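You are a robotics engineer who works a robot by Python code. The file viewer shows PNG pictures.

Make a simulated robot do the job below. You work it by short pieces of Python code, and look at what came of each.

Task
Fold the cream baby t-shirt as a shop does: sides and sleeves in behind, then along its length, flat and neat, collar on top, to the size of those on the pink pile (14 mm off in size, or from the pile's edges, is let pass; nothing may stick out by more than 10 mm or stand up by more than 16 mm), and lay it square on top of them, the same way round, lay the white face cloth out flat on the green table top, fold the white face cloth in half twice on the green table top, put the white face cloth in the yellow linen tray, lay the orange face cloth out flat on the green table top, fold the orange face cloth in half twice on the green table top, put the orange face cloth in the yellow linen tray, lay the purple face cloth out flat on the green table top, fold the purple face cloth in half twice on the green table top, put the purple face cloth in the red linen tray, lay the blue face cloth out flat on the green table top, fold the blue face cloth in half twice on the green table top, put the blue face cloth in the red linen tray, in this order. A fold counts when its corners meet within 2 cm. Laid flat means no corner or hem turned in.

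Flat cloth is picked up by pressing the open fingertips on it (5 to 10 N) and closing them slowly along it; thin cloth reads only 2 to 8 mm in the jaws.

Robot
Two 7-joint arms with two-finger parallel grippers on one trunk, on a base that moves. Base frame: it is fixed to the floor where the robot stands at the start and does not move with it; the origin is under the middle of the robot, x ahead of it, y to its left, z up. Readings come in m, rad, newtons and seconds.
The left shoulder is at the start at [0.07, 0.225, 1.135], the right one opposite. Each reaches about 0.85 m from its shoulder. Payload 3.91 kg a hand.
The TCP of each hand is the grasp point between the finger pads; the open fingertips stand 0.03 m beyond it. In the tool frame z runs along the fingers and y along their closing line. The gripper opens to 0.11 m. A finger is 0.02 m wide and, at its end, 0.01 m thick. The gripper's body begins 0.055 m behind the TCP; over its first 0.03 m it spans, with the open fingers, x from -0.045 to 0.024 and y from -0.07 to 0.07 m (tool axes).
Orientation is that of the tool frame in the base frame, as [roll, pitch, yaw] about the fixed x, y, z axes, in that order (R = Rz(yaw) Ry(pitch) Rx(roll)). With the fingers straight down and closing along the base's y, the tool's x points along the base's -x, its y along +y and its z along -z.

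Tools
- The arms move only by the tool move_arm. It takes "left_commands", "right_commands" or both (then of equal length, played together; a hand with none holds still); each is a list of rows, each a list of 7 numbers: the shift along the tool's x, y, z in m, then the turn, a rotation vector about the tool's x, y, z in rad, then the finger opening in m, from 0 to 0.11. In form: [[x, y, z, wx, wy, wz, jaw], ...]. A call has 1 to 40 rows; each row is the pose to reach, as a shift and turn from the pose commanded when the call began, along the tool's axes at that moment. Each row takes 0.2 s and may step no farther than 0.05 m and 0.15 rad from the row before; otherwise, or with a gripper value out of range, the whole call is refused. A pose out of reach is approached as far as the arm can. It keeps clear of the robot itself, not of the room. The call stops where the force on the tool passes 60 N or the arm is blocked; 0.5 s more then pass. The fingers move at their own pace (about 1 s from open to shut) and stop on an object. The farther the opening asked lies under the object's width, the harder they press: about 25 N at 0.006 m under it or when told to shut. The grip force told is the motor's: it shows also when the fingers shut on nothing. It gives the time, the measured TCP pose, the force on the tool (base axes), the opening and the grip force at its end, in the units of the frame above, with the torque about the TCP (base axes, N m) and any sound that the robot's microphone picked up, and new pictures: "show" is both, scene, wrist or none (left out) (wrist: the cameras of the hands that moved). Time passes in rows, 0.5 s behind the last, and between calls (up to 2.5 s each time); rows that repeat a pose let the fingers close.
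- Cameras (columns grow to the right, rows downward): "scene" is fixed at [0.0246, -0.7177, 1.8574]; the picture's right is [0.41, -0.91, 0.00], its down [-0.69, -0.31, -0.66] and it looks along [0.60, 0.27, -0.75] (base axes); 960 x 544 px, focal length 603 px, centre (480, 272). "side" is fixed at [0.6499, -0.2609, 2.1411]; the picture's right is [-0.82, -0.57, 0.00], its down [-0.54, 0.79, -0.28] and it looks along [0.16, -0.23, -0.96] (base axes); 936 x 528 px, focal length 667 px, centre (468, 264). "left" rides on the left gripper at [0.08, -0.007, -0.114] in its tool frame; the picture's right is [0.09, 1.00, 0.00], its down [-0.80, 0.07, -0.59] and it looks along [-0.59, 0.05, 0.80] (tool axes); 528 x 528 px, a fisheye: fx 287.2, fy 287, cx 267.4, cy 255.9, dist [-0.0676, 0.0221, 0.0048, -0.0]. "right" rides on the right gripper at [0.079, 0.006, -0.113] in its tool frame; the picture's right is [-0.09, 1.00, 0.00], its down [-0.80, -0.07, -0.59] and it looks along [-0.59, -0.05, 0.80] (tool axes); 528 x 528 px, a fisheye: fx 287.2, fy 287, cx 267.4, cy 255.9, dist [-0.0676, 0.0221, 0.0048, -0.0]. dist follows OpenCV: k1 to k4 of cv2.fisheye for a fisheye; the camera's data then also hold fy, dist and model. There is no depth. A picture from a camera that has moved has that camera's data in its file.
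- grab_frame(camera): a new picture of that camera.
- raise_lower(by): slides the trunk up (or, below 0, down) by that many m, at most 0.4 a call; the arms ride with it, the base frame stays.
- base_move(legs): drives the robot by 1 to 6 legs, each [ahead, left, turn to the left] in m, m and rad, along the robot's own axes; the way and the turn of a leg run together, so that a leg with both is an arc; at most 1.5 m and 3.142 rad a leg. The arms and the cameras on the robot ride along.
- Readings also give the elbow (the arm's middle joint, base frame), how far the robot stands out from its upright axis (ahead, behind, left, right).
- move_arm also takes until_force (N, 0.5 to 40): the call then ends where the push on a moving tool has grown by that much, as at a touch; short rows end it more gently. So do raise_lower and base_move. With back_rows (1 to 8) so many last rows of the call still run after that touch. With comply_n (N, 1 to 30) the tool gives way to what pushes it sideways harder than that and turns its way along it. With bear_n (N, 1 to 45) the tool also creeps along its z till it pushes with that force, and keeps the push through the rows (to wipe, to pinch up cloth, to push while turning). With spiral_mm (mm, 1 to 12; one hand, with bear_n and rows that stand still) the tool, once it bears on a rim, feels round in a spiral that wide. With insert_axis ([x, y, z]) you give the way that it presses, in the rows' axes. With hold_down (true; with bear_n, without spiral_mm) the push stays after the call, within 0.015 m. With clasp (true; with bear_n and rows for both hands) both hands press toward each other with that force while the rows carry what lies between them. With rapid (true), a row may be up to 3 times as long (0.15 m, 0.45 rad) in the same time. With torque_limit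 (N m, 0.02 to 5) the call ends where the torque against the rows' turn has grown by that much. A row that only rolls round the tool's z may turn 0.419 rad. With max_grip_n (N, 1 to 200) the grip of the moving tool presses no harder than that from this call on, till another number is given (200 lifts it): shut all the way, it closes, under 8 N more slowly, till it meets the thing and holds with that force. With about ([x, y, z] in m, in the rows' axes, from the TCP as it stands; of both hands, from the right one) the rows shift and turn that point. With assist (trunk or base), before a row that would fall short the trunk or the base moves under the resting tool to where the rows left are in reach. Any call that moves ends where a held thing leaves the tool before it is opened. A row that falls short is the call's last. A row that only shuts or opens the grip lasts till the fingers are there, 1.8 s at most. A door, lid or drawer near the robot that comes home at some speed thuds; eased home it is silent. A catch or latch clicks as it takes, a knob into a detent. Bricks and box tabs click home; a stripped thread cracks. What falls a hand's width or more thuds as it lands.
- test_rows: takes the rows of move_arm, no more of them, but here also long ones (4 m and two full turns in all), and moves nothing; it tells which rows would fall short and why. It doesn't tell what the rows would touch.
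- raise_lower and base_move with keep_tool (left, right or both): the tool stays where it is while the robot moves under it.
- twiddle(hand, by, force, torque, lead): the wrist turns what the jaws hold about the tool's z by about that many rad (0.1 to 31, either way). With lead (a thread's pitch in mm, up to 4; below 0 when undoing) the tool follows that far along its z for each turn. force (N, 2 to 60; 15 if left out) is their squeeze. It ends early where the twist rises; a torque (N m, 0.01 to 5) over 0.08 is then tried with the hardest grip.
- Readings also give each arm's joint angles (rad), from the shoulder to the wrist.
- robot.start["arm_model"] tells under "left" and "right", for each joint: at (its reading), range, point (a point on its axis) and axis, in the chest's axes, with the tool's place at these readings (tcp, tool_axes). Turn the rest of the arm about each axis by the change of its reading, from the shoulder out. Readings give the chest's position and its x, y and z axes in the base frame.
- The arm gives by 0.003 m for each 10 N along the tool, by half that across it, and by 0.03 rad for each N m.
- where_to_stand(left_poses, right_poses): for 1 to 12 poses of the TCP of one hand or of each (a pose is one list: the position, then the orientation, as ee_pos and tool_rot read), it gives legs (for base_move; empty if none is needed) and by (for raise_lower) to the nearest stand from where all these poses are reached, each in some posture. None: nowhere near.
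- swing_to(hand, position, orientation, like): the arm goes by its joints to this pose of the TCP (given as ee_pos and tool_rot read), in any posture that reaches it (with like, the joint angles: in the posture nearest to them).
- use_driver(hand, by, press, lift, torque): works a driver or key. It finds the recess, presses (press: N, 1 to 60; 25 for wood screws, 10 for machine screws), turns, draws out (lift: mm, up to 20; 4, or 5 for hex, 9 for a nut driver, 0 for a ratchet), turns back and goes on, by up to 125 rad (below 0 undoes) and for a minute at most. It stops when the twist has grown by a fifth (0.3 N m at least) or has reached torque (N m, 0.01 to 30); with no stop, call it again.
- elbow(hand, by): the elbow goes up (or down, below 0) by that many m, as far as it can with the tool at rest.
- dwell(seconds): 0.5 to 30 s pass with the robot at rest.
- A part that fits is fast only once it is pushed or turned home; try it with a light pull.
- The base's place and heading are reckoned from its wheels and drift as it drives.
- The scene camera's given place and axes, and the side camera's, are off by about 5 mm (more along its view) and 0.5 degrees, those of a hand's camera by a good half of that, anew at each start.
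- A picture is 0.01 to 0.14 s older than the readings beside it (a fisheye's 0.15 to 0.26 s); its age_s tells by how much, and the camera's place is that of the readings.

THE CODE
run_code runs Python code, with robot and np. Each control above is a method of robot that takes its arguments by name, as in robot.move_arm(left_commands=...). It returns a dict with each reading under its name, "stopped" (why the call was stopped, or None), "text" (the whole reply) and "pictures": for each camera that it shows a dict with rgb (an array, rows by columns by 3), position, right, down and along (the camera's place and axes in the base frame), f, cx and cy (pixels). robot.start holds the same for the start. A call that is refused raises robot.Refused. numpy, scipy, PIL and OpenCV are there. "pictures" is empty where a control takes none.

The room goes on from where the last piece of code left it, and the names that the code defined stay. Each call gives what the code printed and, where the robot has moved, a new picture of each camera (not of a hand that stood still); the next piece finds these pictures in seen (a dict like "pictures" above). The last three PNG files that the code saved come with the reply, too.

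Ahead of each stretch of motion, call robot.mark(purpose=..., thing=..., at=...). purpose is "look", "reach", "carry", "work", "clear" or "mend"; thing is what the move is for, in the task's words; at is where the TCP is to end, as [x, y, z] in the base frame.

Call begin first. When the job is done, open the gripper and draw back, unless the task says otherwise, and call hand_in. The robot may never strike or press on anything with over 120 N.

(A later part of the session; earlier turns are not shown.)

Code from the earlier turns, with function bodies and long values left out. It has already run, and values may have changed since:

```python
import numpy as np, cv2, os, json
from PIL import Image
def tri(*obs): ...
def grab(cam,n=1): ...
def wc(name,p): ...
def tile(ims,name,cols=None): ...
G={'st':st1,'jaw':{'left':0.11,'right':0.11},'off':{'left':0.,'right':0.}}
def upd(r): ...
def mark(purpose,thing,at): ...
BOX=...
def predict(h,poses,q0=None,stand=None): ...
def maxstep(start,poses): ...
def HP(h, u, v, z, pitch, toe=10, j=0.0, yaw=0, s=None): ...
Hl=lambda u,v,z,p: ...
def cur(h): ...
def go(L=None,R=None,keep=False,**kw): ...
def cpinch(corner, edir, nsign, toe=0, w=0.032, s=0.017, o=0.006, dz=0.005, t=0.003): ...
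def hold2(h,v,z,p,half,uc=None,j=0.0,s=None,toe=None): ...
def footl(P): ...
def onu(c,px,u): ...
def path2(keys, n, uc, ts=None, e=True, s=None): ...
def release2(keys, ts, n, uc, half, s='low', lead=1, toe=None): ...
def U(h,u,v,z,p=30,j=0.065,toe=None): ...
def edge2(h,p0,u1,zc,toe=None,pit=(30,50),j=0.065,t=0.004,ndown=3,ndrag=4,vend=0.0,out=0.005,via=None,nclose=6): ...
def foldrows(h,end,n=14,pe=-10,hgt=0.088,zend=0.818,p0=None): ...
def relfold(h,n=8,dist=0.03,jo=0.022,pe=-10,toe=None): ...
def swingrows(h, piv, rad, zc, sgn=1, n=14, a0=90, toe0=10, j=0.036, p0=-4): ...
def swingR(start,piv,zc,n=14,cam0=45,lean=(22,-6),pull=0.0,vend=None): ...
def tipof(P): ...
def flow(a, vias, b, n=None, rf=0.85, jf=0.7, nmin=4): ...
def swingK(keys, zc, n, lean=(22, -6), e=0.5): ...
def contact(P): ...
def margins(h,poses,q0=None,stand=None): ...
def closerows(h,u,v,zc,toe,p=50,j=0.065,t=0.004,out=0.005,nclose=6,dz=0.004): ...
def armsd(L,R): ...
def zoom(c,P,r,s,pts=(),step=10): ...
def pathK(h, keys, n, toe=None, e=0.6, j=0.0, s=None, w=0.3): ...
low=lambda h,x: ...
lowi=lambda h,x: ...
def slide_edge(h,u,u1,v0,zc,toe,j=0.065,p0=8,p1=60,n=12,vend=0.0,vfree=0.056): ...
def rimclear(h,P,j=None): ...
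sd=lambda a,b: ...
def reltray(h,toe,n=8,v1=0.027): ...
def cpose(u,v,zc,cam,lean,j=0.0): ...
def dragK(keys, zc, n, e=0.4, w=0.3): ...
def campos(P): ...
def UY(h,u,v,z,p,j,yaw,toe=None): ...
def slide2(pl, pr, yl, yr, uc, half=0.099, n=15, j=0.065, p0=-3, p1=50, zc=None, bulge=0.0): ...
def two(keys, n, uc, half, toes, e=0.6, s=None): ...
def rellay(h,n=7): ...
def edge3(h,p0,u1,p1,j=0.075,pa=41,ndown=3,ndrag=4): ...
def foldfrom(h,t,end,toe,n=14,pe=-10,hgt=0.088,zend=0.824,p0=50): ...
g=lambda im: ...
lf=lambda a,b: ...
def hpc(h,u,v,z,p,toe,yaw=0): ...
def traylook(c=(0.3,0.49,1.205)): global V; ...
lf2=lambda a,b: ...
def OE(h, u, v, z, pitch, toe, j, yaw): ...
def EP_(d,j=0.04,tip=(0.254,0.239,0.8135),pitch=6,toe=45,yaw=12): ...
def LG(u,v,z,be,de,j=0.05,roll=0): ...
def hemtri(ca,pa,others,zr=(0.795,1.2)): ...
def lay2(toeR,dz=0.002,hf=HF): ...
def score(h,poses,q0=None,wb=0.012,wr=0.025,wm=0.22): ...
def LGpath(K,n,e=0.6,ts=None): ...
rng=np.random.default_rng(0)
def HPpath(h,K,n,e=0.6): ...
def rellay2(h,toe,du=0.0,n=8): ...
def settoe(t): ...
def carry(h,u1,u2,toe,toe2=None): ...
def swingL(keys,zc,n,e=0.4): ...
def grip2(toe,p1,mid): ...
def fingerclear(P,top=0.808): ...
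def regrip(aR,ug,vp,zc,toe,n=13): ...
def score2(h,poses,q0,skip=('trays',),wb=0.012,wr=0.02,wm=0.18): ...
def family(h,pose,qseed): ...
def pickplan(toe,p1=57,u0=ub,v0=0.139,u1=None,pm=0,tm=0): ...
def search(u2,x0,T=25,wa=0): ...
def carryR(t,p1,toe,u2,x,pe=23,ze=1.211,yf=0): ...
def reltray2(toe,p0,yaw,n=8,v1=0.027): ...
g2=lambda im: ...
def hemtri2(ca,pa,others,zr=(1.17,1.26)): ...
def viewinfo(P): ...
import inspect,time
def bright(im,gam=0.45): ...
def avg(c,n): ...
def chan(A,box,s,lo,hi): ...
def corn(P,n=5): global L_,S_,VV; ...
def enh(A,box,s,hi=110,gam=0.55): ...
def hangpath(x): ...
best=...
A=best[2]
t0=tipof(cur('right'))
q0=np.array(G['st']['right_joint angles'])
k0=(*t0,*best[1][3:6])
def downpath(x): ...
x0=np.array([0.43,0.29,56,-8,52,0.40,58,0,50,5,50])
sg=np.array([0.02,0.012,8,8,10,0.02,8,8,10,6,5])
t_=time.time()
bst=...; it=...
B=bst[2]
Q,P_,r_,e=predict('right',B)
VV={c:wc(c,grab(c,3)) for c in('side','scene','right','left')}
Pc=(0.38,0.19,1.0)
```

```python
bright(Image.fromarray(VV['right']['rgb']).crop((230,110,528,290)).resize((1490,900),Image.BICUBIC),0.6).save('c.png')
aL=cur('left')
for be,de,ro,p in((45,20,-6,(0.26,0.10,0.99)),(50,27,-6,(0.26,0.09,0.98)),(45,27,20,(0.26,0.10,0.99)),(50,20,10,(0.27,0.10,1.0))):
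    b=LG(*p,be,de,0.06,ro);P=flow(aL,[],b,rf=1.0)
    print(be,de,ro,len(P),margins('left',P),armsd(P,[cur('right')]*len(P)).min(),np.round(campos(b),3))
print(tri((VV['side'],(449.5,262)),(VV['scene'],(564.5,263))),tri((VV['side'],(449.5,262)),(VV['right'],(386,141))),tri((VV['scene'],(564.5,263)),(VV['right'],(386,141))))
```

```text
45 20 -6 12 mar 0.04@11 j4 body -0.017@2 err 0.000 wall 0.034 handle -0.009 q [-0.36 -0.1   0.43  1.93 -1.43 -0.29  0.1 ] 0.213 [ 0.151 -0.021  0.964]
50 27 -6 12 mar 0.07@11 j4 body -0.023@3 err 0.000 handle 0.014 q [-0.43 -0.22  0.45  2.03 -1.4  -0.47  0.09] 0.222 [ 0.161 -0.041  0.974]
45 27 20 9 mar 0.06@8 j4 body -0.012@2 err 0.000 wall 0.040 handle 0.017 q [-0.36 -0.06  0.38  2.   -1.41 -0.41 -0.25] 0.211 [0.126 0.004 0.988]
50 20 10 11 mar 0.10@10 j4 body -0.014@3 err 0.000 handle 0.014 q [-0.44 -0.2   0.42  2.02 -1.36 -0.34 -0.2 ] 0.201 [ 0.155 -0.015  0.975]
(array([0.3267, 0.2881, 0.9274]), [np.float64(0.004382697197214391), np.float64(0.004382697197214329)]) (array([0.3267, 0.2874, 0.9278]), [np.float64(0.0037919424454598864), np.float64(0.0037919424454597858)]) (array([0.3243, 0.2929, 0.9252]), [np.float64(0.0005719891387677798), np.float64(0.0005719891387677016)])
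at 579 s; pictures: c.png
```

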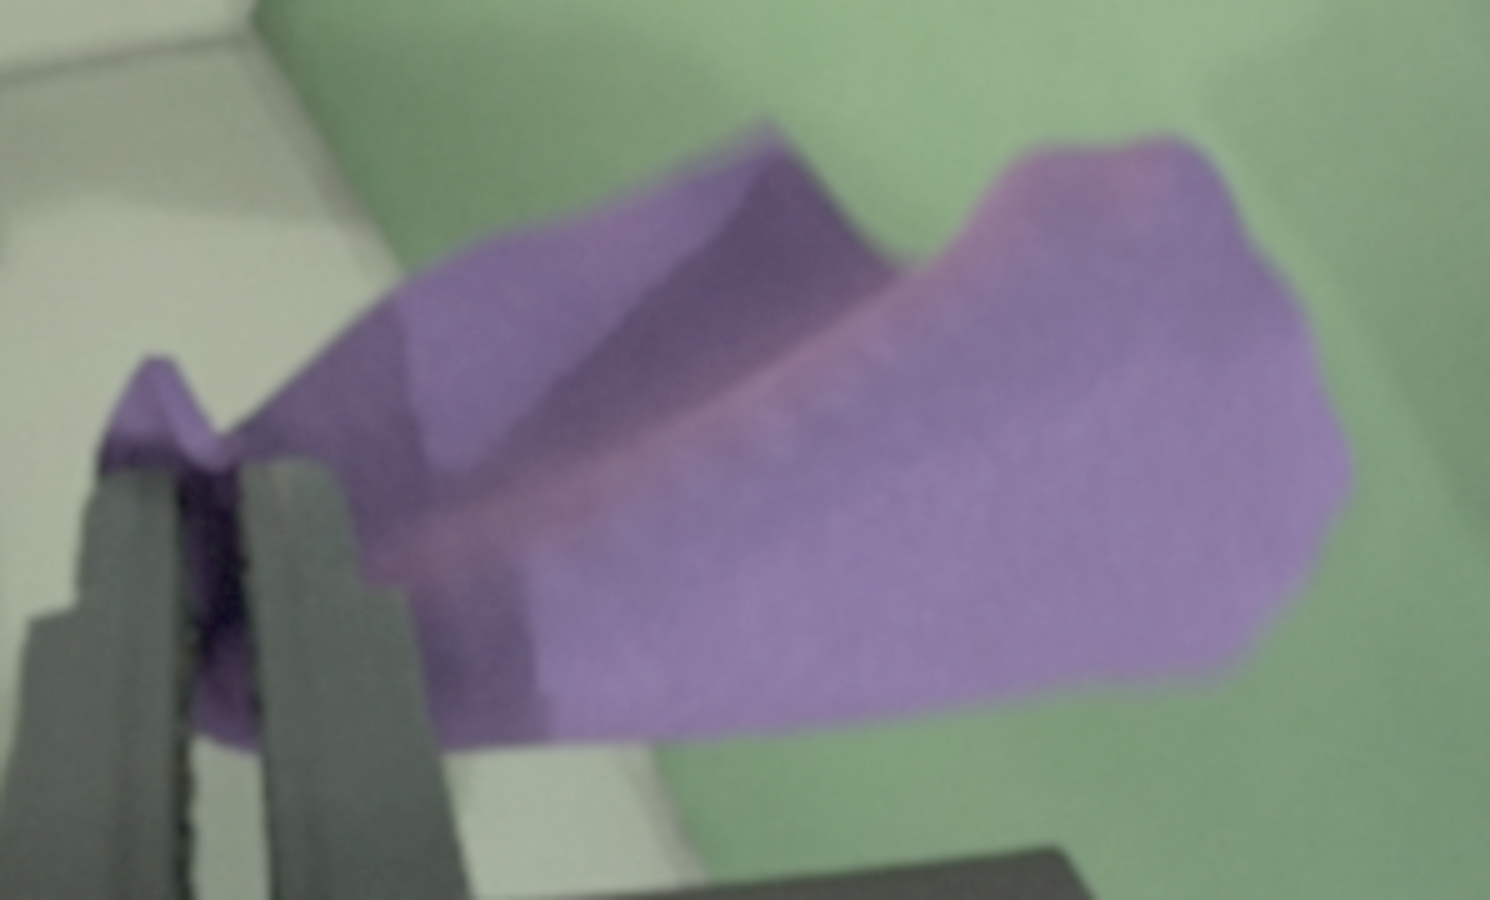

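```python
aL=cur('left');qL=np.array(G['st']['left_joint angles'])
res=[]
for yw in(-25,-35,-45):
  for pt in(60,72,84):
    for p in((0.20,0.15,1.0),(0.23,0.18,1.0),(0.22,0.15,0.96),(0.20,0.20,1.02),(0.25,0.16,1.0)):
        b=HP('left',*p,pt,-1,0.06,yw);P=flow(aL,[],b,rf=1.0)
        sc=score2('left',P,qL,wm=0.13,wr=0.025,wb=0.008)
        c=campos(b);d=b[1].T@(np.array([0.38,0.19,1.0])-c)
        res.append((round(sc,2),yw,pt,p,round(float(np.degrees(np.arctan2(-d[0],d[2])))),margins('left',P)))
for r_ in sorted(res)[:16]:print(r_)
```

```text
(np.float64(0.13), -25, 60, (0.25, 0.16, 1.0), 41, 'mar 0.19@0 j3 body 0.017@0 err 0.000  q [-0.46 -0.02  0.08  2.11 -0.75 -0.57 -1.5 ]')
(np.float64(0.16), -25, 60, (0.23, 0.18, 1.0), 46, 'mar 0.19@0 j3 body 0.016@0 err 0.000  q [-0.37 -0.01  0.13  2.05 -0.82 -0.58 -1.45]')
(np.float64(0.17), -25, 60, (0.22, 0.15, 0.96), 45, 'mar 0.20@0 j3 body 0.017@0 err 0.000 handle 0.032 q [-0.47  0.02  0.16  2.   -0.78 -0.44 -1.53]')
(np.float64(0.18), -25, 60, (0.2, 0.15, 1.0), 44, 'mar 0.19@0 j3 body 0.016@0 err 0.000 handle 0.041 q [-0.43  0.03  0.25  2.1  -0.93 -0.5  -1.39]')
(np.float64(0.18), -25, 72, (0.25, 0.16, 1.0), 40, 'mar 0.18@0 j3 body 0.016@0 err 0.000  q [-0.51 -0.01  0.1   2.02 -0.72 -0.24 -1.58]')
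(np.float64(0.19), -25, 72, (0.23, 0.18, 1.0), 45, 'mar 0.19@0 j3 body 0.016@0 err 0.000 handle 0.035 q [-0.43  0.01  0.15  1.97 -0.77 -0.25 -1.54]')
(np.float64(0.2), -25, 60, (0.2, 0.2, 1.02), 50, 'mar 0.20@0 j3 body 0.015@0 err 0.000  q [-0.24  0.01  0.22  2.02 -0.97 -0.61 -1.34]')
(np.float64(0.21), -35, 60, (0.25, 0.16, 1.0), 37, 'mar 0.19@0 j3 body 0.015@0 err 0.000  q [-0.33  0.05  0.17  2.03 -1.04 -0.52 -1.38]')
(np.float64(0.22), -25, 72, (0.2, 0.2, 1.02), 50, 'mar 0.19@0 j3 body 0.015@0 err 0.000 handle 0.031 q [-0.32  0.03  0.22  1.95 -0.87 -0.29 -1.46]')
(np.float64(0.23), -25, 84, (0.25, 0.16, 1.0), 40, 'mar 0.18@0 j3 body 0.017@0 err 0.000 handle 0.040 q [-0.51  0.01  0.11  1.89 -0.73  0.07 -1.65]')
(np.float64(0.24), -35, 60, (0.23, 0.18, 1.0), 42, 'mar 0.19@0 j3 body 0.015@0 err 0.000 wall 0.050 q [-0.24  0.06  0.21  1.96 -1.09 -0.52 -1.36]')
(np.float64(0.29), -45, 60, (0.25, 0.16, 1.0), 32, 'mar 0.18@0 j3 body 0.015@0 err 0.000 wall 0.035 handle 0.048 q [-0.2   0.13  0.19  1.93 -1.25 -0.44 -1.32]')
(np.float64(1.08), -25, 84, (0.23, 0.18, 1.0), 45, 'mar 0.18@0 j3 body 0.016@0 err 0.000 handle 0.021 q [-0.43  0.02  0.15  1.83 -0.76  0.06 -1.62]')
(np.float64(1.29), -35, 60, (0.2, 0.15, 1.0), 39, 'mar 0.19@0 j3 body 0.015@0 err 0.000 wall 0.020 handle 0.042 q [-0.31  0.11  0.31  2.   -1.17 -0.43 -1.32]')
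(np.float64(1.38), -35, 72, (0.25, 0.16, 1.0), 36, 'mar 0.18@0 j3 body 0.015@0 err 0.000 handle 0.019 q [-0.39  0.06  0.18  1.94 -0.97 -0.21 -1.5 ]')
(np.float64(1.54), -35, 72, (0.23, 0.18, 1.0), 41, 'mar 0.19@0 j3 body 0.014@0 err 0.000 wall 0.044 handle 0.019 q [-0.3   0.08  0.21  1.87 -1.01 -0.21 -1.48]')
at 579 s; pictures: none, as the robot has not moved
```

```python
def vis(b,pts):
    c=campos(b);d=(np.array(pts)-c)@b[1];return np.degrees(np.arctan2(-d[:,0],d[:,2])),np.degrees(np.arctan2(d[:,1],np.hypot(d[:,0],d[:,2])))
pts=[(0.39,0.225,1.14),(0.326,0.29,0.927),(0.38,0.09,0.97),(0.42,0.19,0.95),(0.36,0.2,1.03)]
x0=np.array([0.265,0.15,1.0,48,18,10,0.19,0.15,1.0]);sg=np.array([0.015,0.02,0.02,6,6,14,0.02,0.03,0.02]);bst=None;t_=time.time()
for it in range(1500):
    x=x0.copy() if it==0 else (bst[1] if it>120 else x0)+sg*rng.normal(size=9)*(0.35 if it>120 else 1);x[0]=min(x[0],0.275)
    b=LG(*x[:5],0.08,x[5]);P=flow(aL,[x[6:9]],b,n=14,rf=1.0);a1,a2=vis(b,pts)
    sc=score2('left',P,qL,wm=0.13,wr=0.025,wb=0.008)+0.05*np.maximum(0,a1[1:]-36).sum()+0.02*max(0,a1[0]-40)+0.05*np.maximum(0,np.abs(a2)-42).sum()+0.02*(((x-x0)/sg)**2).sum()+3*max(0,maxstep(aL,P)-1)
    if bst is None or sc<bst[0]:bst=(sc,x.copy(),P,a1,a2)
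    if time.time()-t_>30:break
PV=bst[2];print(it,bst[0],np.round(bst[1],3),np.round(bst[3]),np.round(bst[4]),maxstep(aL,PV));print(margins('left',PV),armsd(PV,[cur('right')]*14).min())
```

```text
847 0.6495104731762602 [ 0.267  0.127  1.029 49.044 18.694 58.753  0.194  0.141  0.984] [36.  1. 36. 23. 25.] [ 20.  -1. -20. -10.   4.] 0.4831606820486308
mar 0.18@13 j4 body 0.008@2 err 0.000 handle 0.029 q [-0.38 -0.06  0.33  2.04 -1.29 -0.29 -0.91] 0.174
at 579 s; pictures: none, as the robot has not moved
```

```python
x=bst[1];b=LG(*x[:5],0.08,x[5]);PV=flow(aL,[x[6:9]],b,n=9,rf=1.0);print(maxstep(aL,PV),margins('left',PV))
mark('mend','purple face cloth',b[0])
go(PV,None)
VV={c:wc(c,grab(c,4)) for c in('side','scene','right','left')}
bright(Image.fromarray(VV['left']['rgb']).crop((90,90,460,330)).resize((1850,1200),Image.BICUBIC),0.6).save('c.png')
```

```text
0.752596668138597 mar 0.17@8 j4 body 0.007@1 err 0.000 handle 0.029 q [-0.37 -0.07  0.34  2.04 -1.3  -0.3  -0.91]
  > left joints allow a turn about the tool's z of: [2.618, -1.745]
  > stops so far: 1
L tcp [0.2473 0.1054 1.0374] cam 150 lean [-38.3 -45.5] jaw 0.0804 gf 0.0 F [-2.9 -1.8 -5.3] q [-0.4   0.01  0.28  2.06 -1.22 -0.26 -0.88] elb [ 0.21 -0.34  1.1 ]
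R tcp [0.4072 0.2064 1.1574] cam 43 lean [ 36.7 -39. ] jaw 0.0061 gf 3.5 F [-0.9  0.3 -0.7] q [ 1.51  1.13 -1.95  2.38 -0.12 -0.73  0.01] elb [0.86 0.05 1.36]
at 582 s; pictures: scene, left, side, c.png
```

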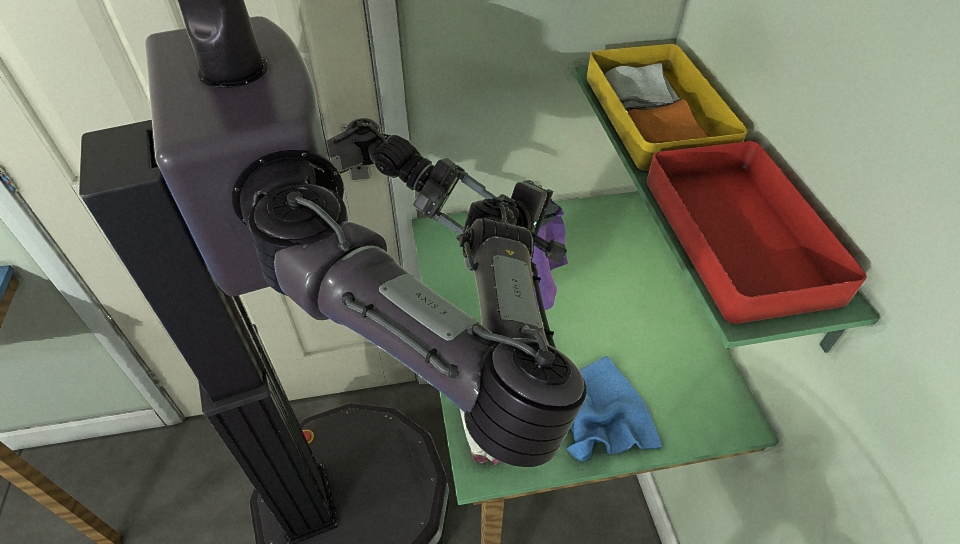

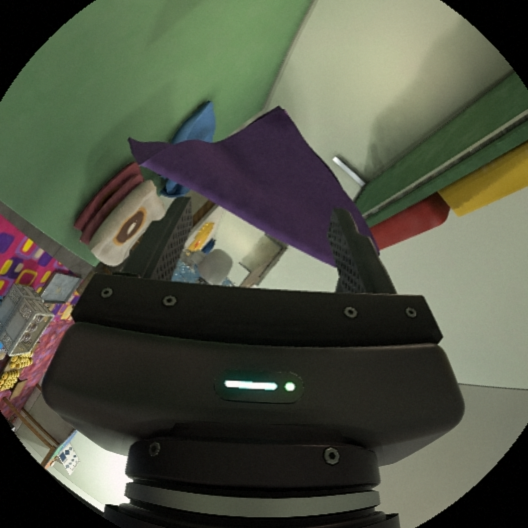

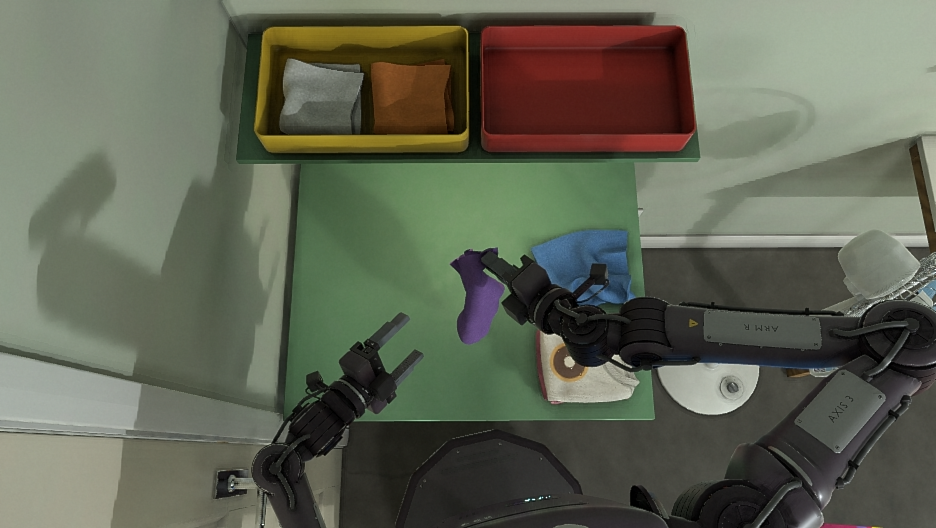

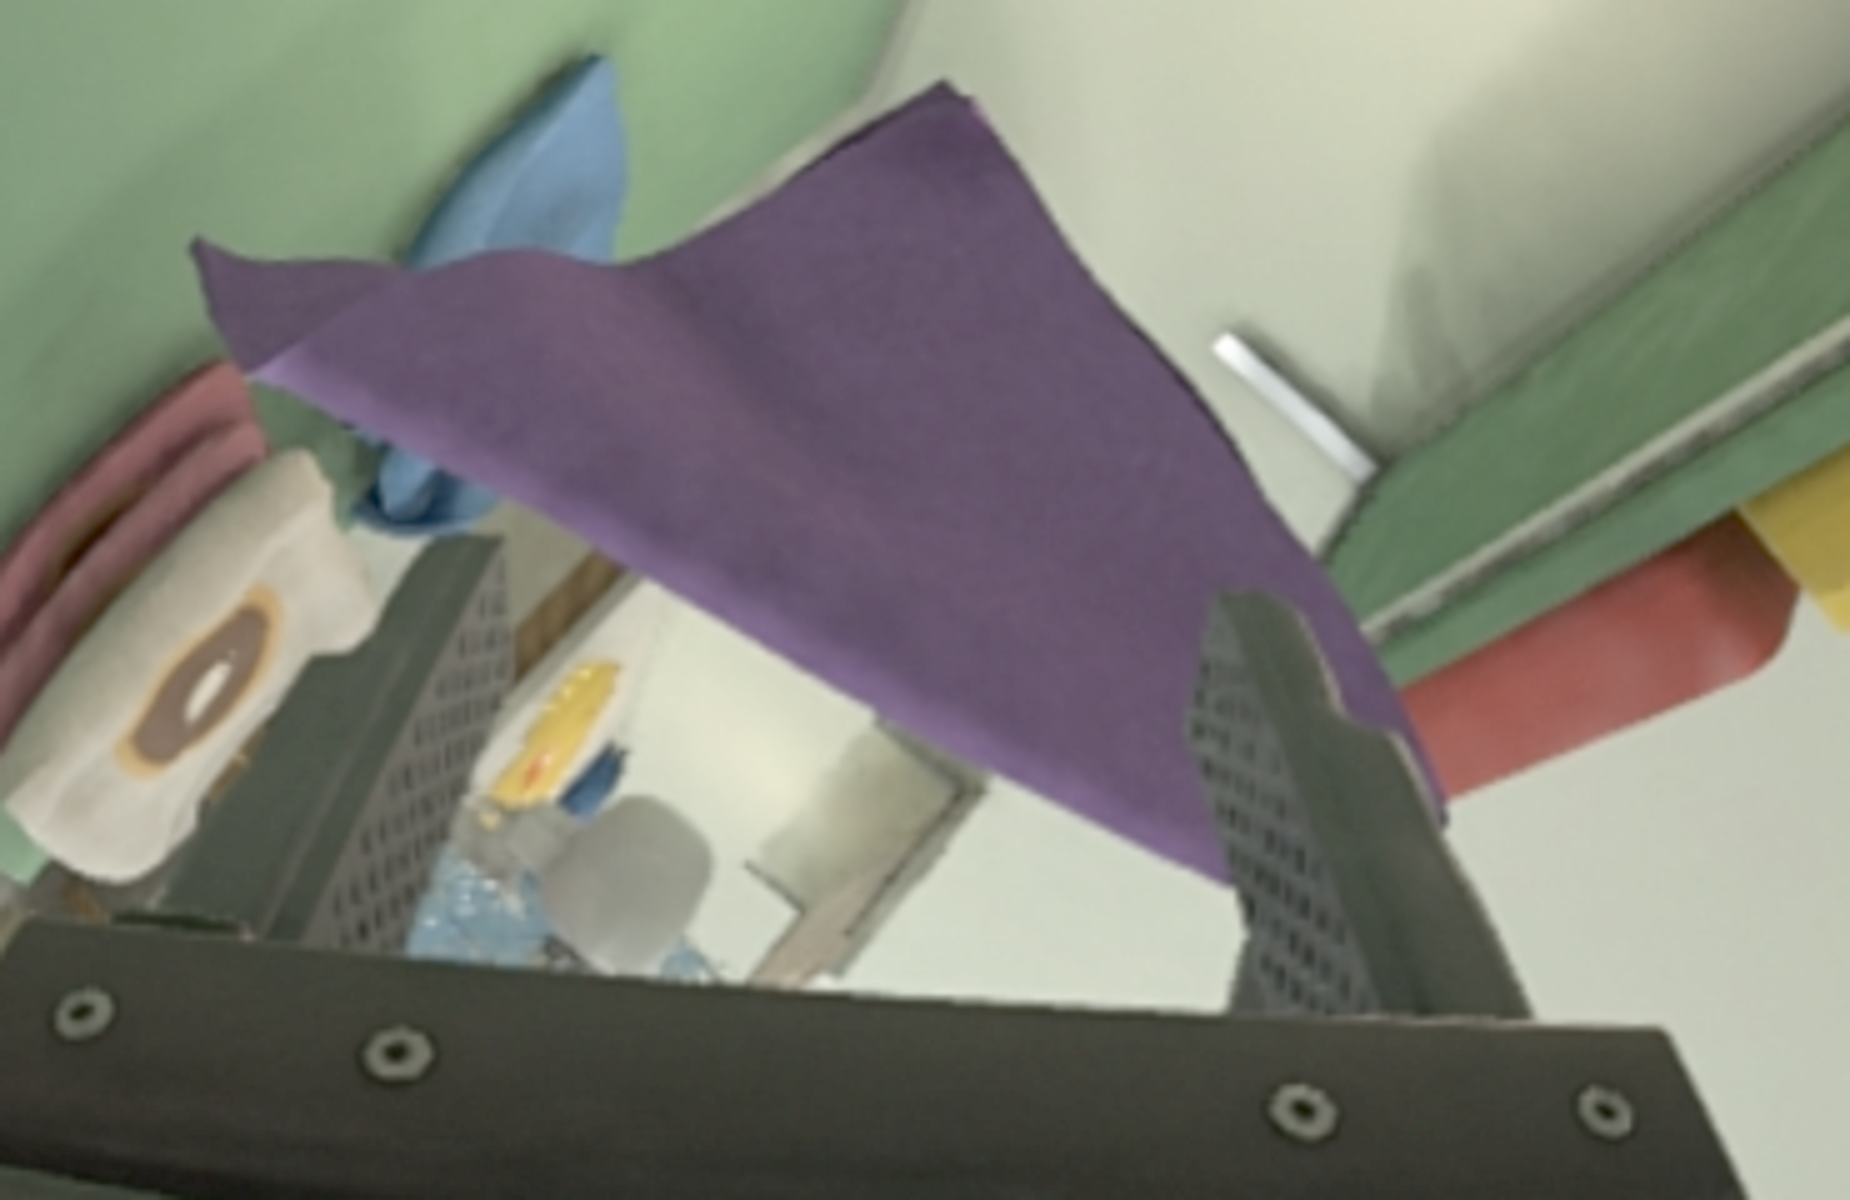

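```python
aR_=cur('right');t0=tipof(aR_);q0=np.array(G['st']['right_joint angles'])
for yw,pt,to,p in((110,45,-12,(0.43,0.24,1.17)),(120,42,-12,(0.44,0.245,1.17)),(120,35,-15,(0.44,0.245,1.17)),(110,50,-20,(0.43,0.24,1.17)),(125,35,-25,(0.44,0.245,1.17)),(125,40,0,(0.44,0.245,1.17))):
    b=HP('right',*p,pt,to,0,yw);P=flow(aR_,[],b,rf=1.0)
    print(yw,pt,to,len(P),margins('right',P),armsd([cur('left')]*len(P),P).min(),np.round(predict('right',P)[1][:,5,0].max(),3))
```

```text
110 45 -12 9 mar 0.16@0 j3 body 0.085@8 err 0.000 trays 0.046 fan 0.028 q [ 1.83  1.11 -1.91  1.93 -0.7   0.49 -0.6 ] 0.178 0.882
120 42 -12 11 mar 0.16@0 j3 body 0.082@10 err 0.000 trays 0.037 fan 0.028 q [ 1.88  1.02 -1.95  1.8  -0.8   0.63 -0.79] 0.178 0.882
120 35 -15 11 mar 0.16@0 j3 body 0.082@10 err 0.000 fan 0.031 q [ 1.91  1.02 -1.92  1.88 -0.86  0.48 -0.77] 0.177 0.879
110 50 -20 8 mar 0.16@0 j3 body 0.086@0 err 0.000 fan 0.021 q [ 1.77  1.23 -1.92  2.03 -0.54  0.37 -0.58] 0.178 0.889
125 35 -25 11 mar 0.15@0 j3 body 0.085@10 err 0.000 fan 0.027 q [ 1.88  1.13 -1.92  1.98 -0.75  0.37 -0.82] 0.177 0.883
125 40 0 13 mar 0.16@0 j3 body 0.071@12 err 0.000 trays 0.015 fan 0.031 q [ 1.96  0.75 -2.08  1.54 -0.96  0.92 -0.98] 0.177 0.879
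at 582 s; pictures: none, as the robot has not moved
```

```python
b=HP('right',0.425,0.245,1.17,42,-12,0,118);P=flow(aR_,[],b,n=13,rf=1.0)
print(maxstep(aR_,P),margins('right',P),np.round(predict('right',P)[1][:,5,0].max(),3))
mark('mend','purple face cloth',b[0])
go(None,P);r=robot.dwell(seconds=0.8);upd(r)
def look4(Pc,r=(90,90)):
    global VV
    VV={c:wc(c,grab(c,3)) for c in('side','scene','right','left')}
    tile([bright(zoom(VV['left'],Pc,110,4,step=20),0.55),bright(zoom(VV['side'],Pc,73,6,step=20),0.7),bright(zoom(VV['scene'],Pc,73,6,step=20),0.7),bright(zoom(VV['right'],Pc,110,4,step=20),0.6)],'c.png',2)
look4((0.38,0.22,1.0))
```

```text
0.7794671894023275 mar 0.15@0 j3 body 0.081@12 err 0.000 trays 0.039 fan 0.031 q [ 1.87  1.   -1.94  1.82 -0.77  0.59 -0.72] 0.879
  > right joints allow a turn about the tool's z of: [3.84, -2.443]
  > stops so far: 1
L tcp [0.2473 0.1055 1.0374] cam 150 lean [-38.2 -45.6] jaw 0.0804 gf 0.0 F [-2.8 -1.4 -5.2] q [-0.41  0.01  0.28  2.06 -1.22 -0.26 -0.88] elb [ 0.21 -0.34  1.1 ]
R tcp [0.4451 0.2499 1.1914] cam 109 lean [42.5  6.8] jaw 0.0061 gf 2.6 F [-0.7 -1.2  1. ] q [ 1.87  1.01 -1.93  1.84 -0.77  0.57 -0.71] elb [0.84 0.07 1.43]
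at 587 s; pictures: scene, right, side, c.png
```

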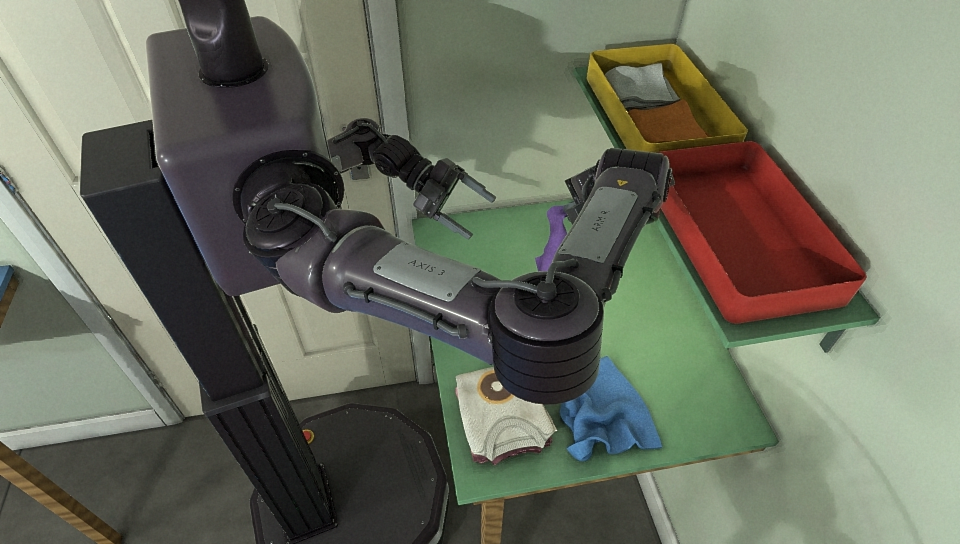

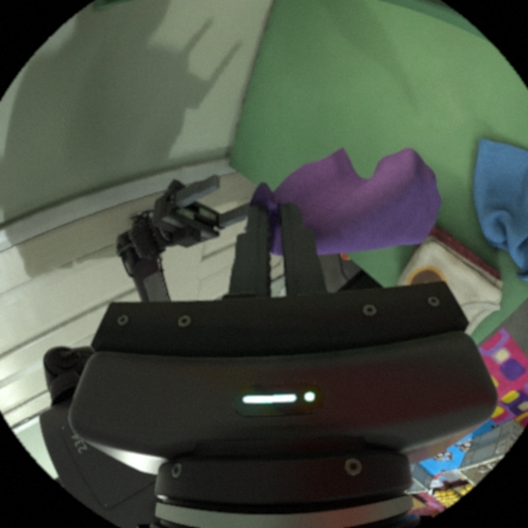

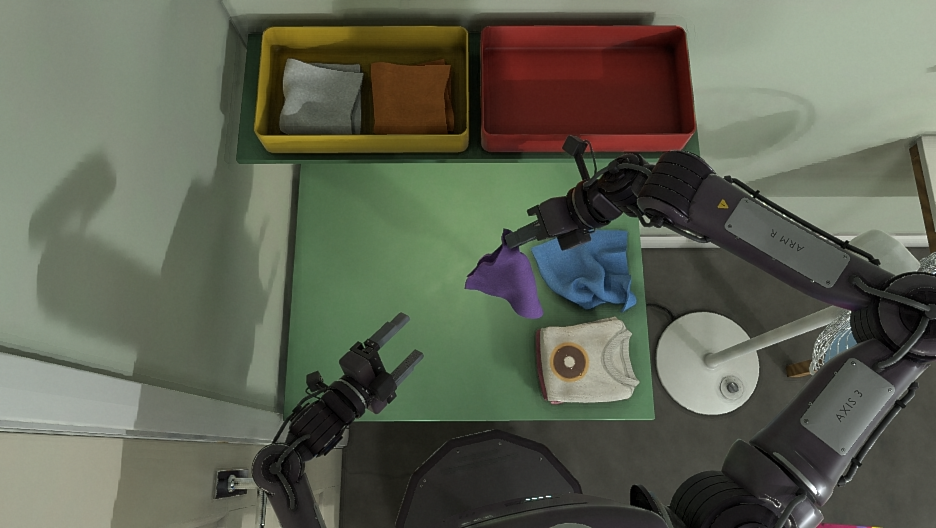

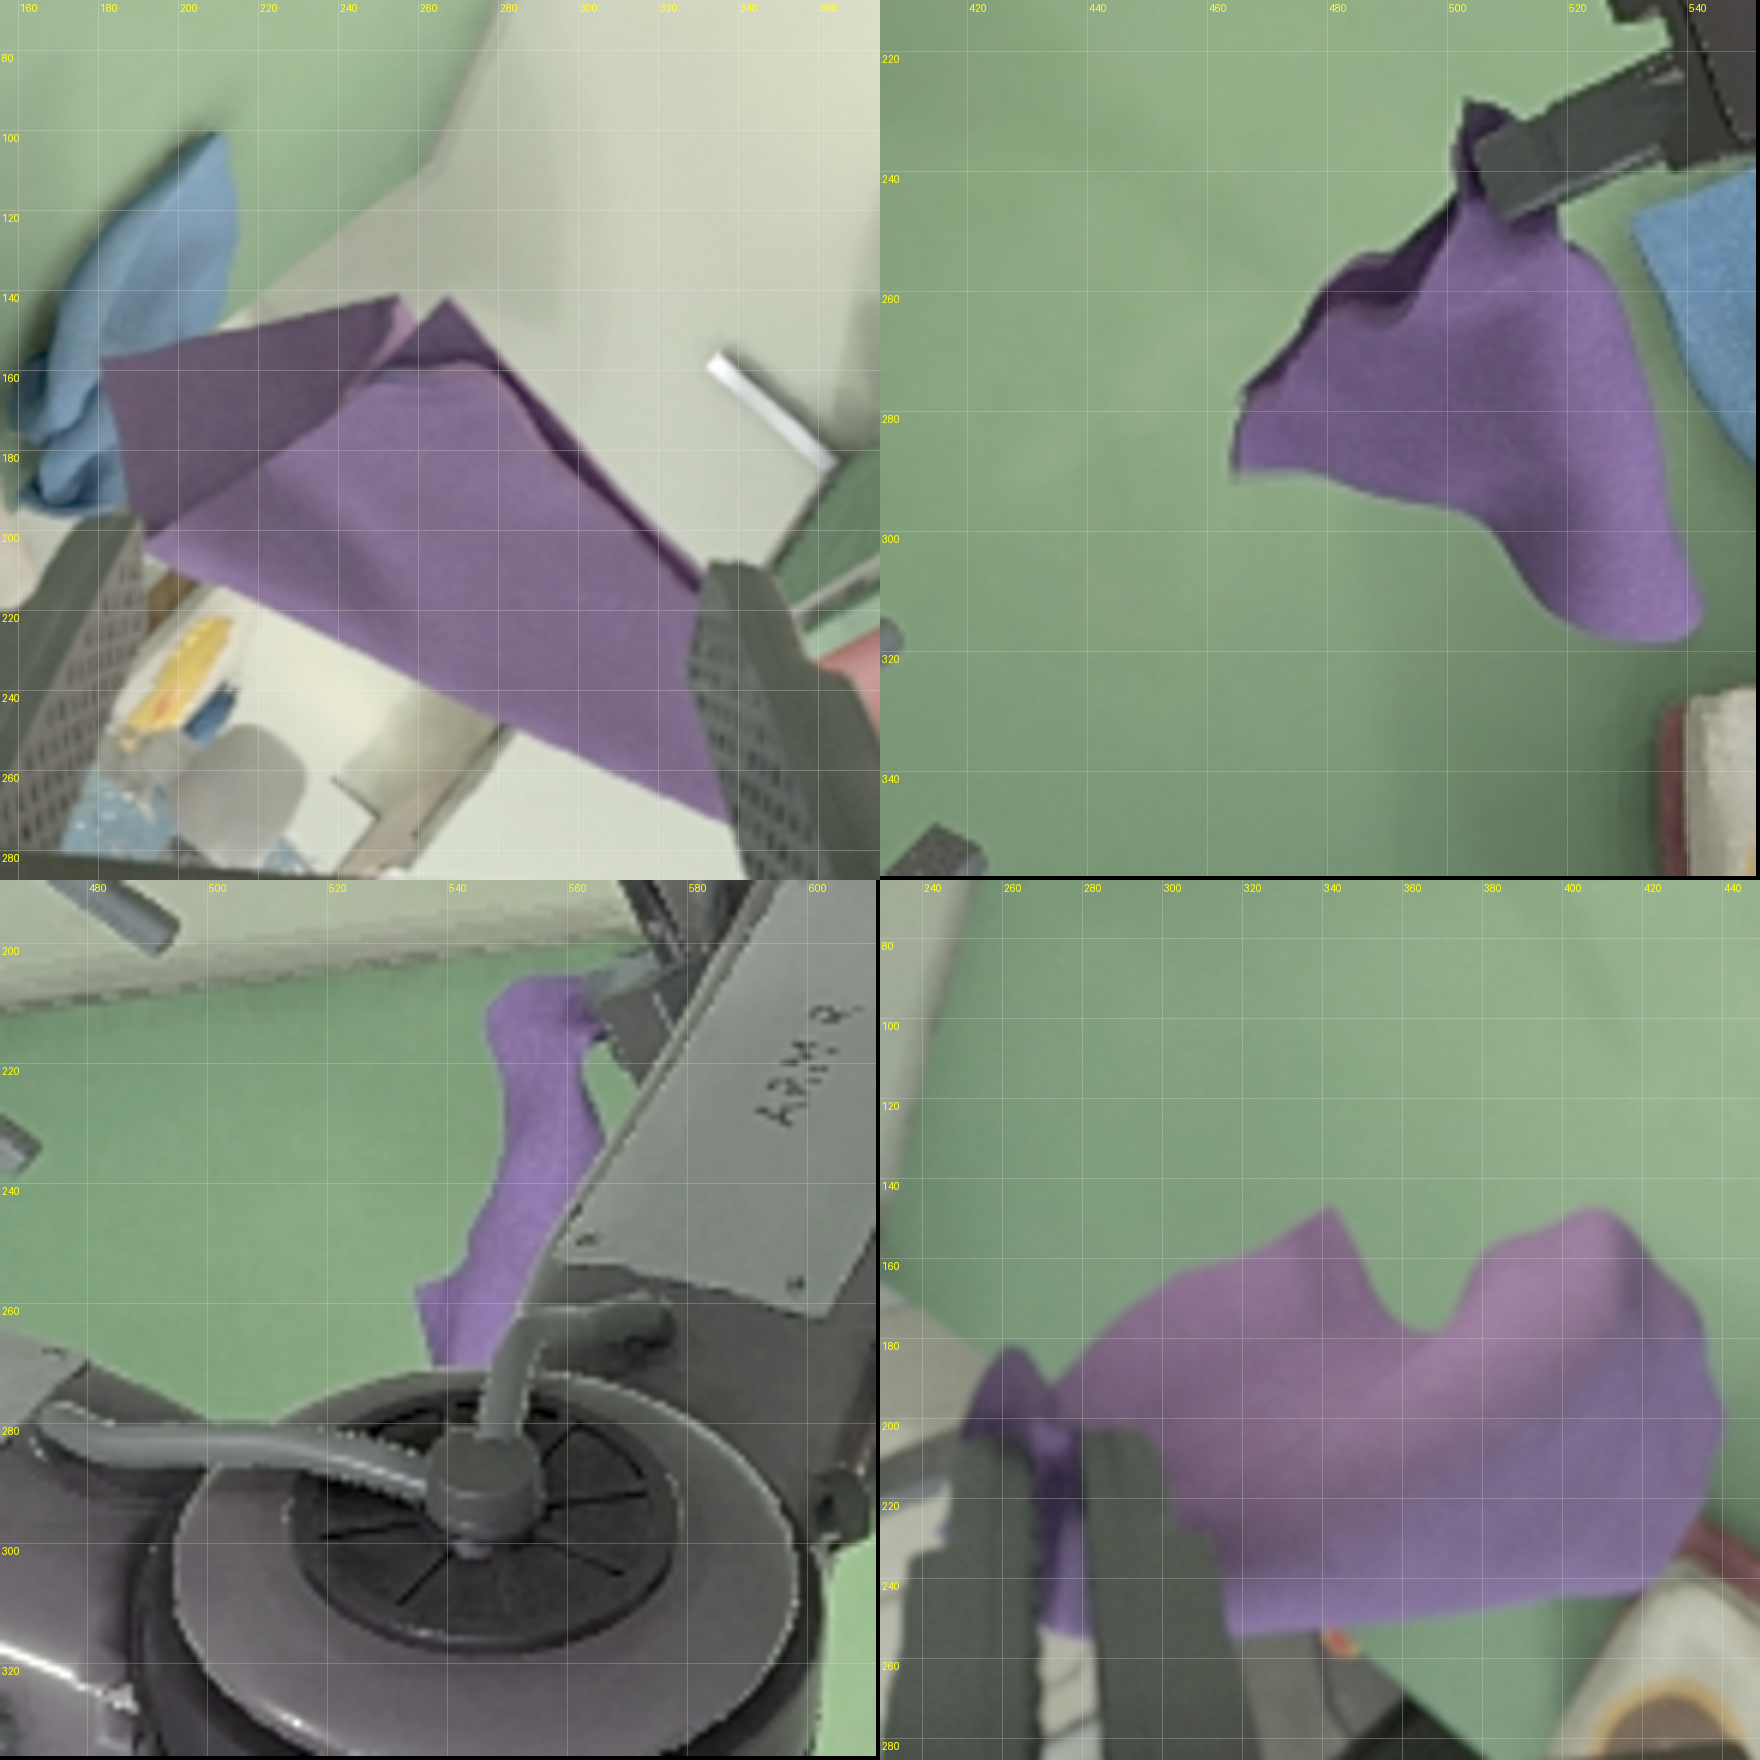

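```python
VV={c:wc(c,grab(c,2)) for c in('side','scene','right','left')}
Pc=(0.36,0.225,0.97)
tile([bright(zoom(VV['left'],Pc,44,10),0.5),bright(zoom(VV['side'],Pc,29,15),0.6),bright(zoom(VV['scene'],Pc,29,15),0.6),bright(zoom(VV['right'],Pc,44,10),0.6)],'c.png',2)
print(tri((VV['side'],(464,291.5)),(VV['scene'],(534.5,257.5))),tri((VV['side'],(466,276)),(VV['left'],(267,141.5)),(VV['right'],(342,147))))
```

```text
(array([0.3537, 0.2142, 0.988 ]), [np.float64(0.0026807796127041364), np.float64(0.0026807796127040423)]) (array([0.3568, 0.2438, 0.9747]), [np.float64(0.0005866204291649831), np.float64(0.0005367245377865508), np.float64(0.001115212253220091)])
at 587 s; pictures: c.png
```

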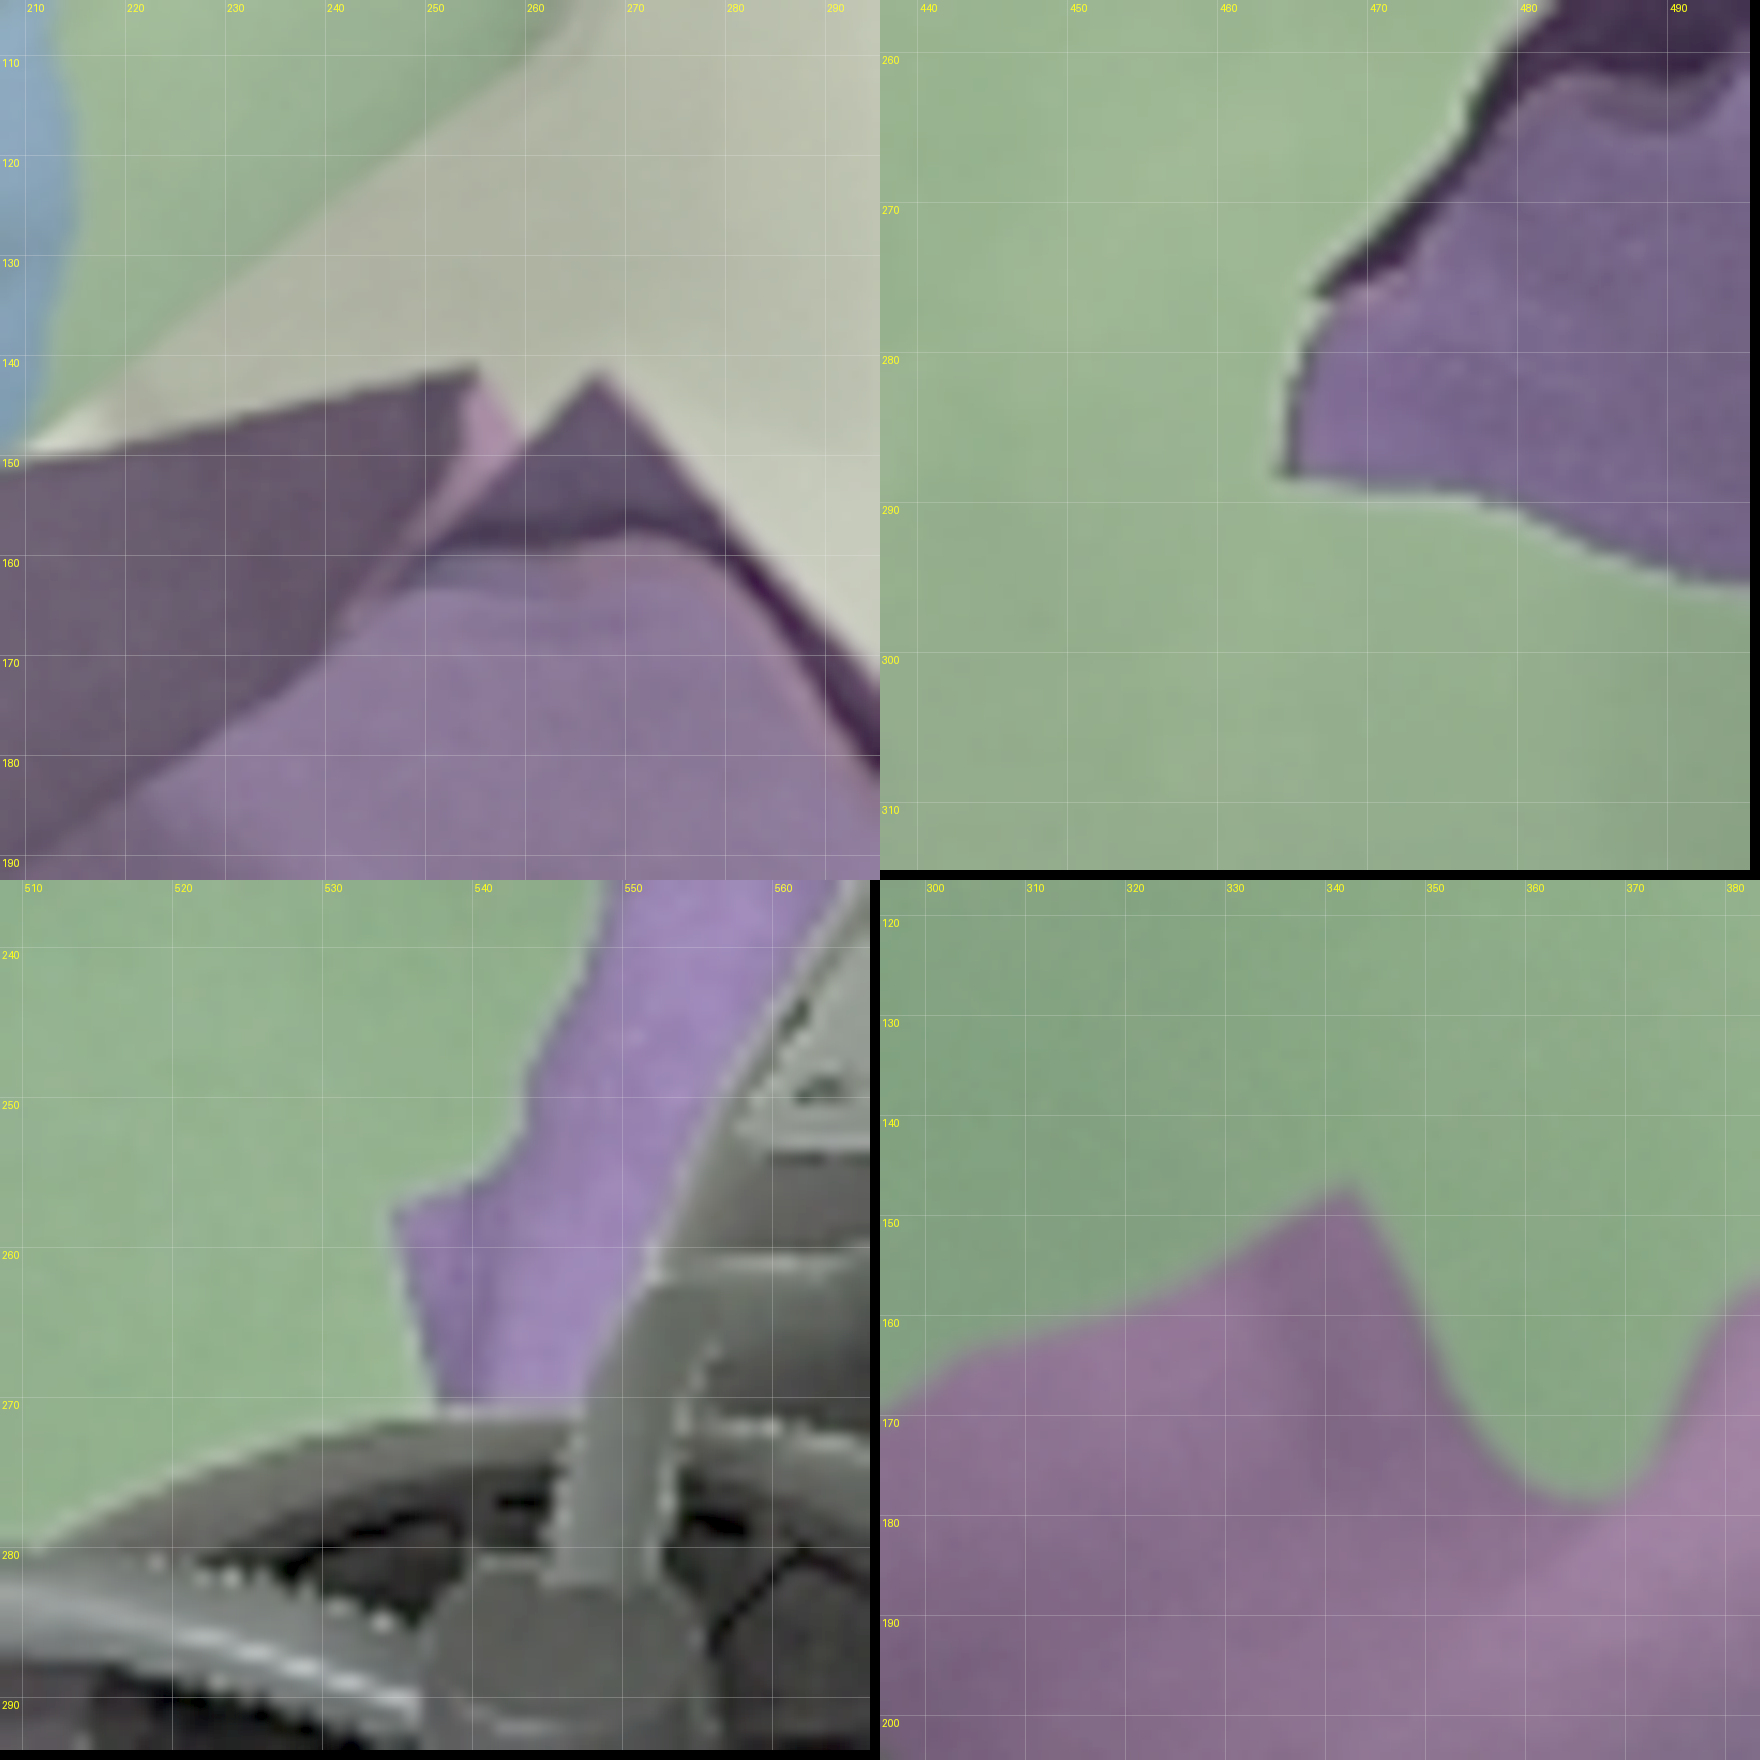

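```python
L_,S_,C_=VV['left'],VV['side'],VV['scene']
print(tri((S_,(464.3,288.2)),(C_,(534.5,257.5)),(L_,(248,162))))
def curve3(c1,p1,c2,p2):
    p2=np.array(p2,float);ss=np.linspace(0,len(p2)-1,200);X=np.c_[np.interp(ss,range(len(p2)),p2[:,0]),np.interp(ss,range(len(p2)),p2[:,1])]
    for p in p1:
        T=[tri((c1,p),(c2,x)) for x in X];i=np.argmin([t[1][0] for t in T]);print(p,np.round(X[i]),np.round(T[i][0],4),round(T[i][1][0],4))
print('upper');curve3(L_,[(255,161),(263,160.5),(272,158.5),(280,162),(287,171),(295,182)],S_,[(464.3,288),(465.5,281),(467,277),(472,274.3),(475,269),(481,262),(486,261.5),(491,265)])
print('lower');curve3(S_,[(470,288.7),(477,289.5),(483,292),(490,294.5),(500,296.5)],L_,[(249,162),(240,170),(231,176.5),(221,182),(210,189),(200,196)])
print('P3 upper');curve3(L_,[(274,147.5),(282,157),(290,166.5)],S_,[(466,276),(471,271.5),(476,265),(479,259.5),(483,255.5)])
print(np.round(tipof(cur('right')),3),cur('right')[1])
```

```text
(array([0.3543, 0.2148, 0.9821]), [np.float64(0.004062397109978584), np.float64(0.0055470403884509715), np.float64(0.008879123916618608)])
upper
(255, 161) [464. 288.] [0.3556 0.2165 0.9825] 0.0031
(263, 160.5) [464. 288.] [0.3541 0.2184 0.9878] 0.0
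(272, 158.5) [465. 281.] [0.3561 0.2289 0.9923] 0.0
(280, 162) [470. 275.] [0.3642 0.2378 0.9996] 0.0
(287, 171) [471. 275.] [0.3656 0.2355 1.0116] 0.0
(295, 182) [489. 263.] [0.3962 0.2527 1.0246] 0.0
lower
(470, 288.7) [249. 162.] [0.3656 0.2169 0.9766] 0.0027
(477, 289.5) [248. 163.] [0.3768 0.2186 0.9736] 0.0
(483, 292) [241. 169.] [0.3876 0.2146 0.9708] 0.0
(490, 294.5) [235. 174.] [0.4003 0.211  0.9667] 0.0001
(500, 296.5) [226. 179.] [0.4186 0.2088 0.9598] 0.0
P3 upper
(274, 147.5) [471. 271.] [0.3667 0.2504 0.9828] 0.0
(282, 157) [472. 271.] [0.3671 0.2472 0.9968] 0.0
(290, 166.5) [472. 270.] [0.3675 0.2442 1.0104] 0.0
[0.425 0.246 1.17 ] [[-0.3289  0.6593 -0.6761]
 [ 0.9316  0.3436 -0.1182]
 [ 0.1544 -0.6688 -0.7272]]
at 587 s; pictures: none, as the robot has not moved
```

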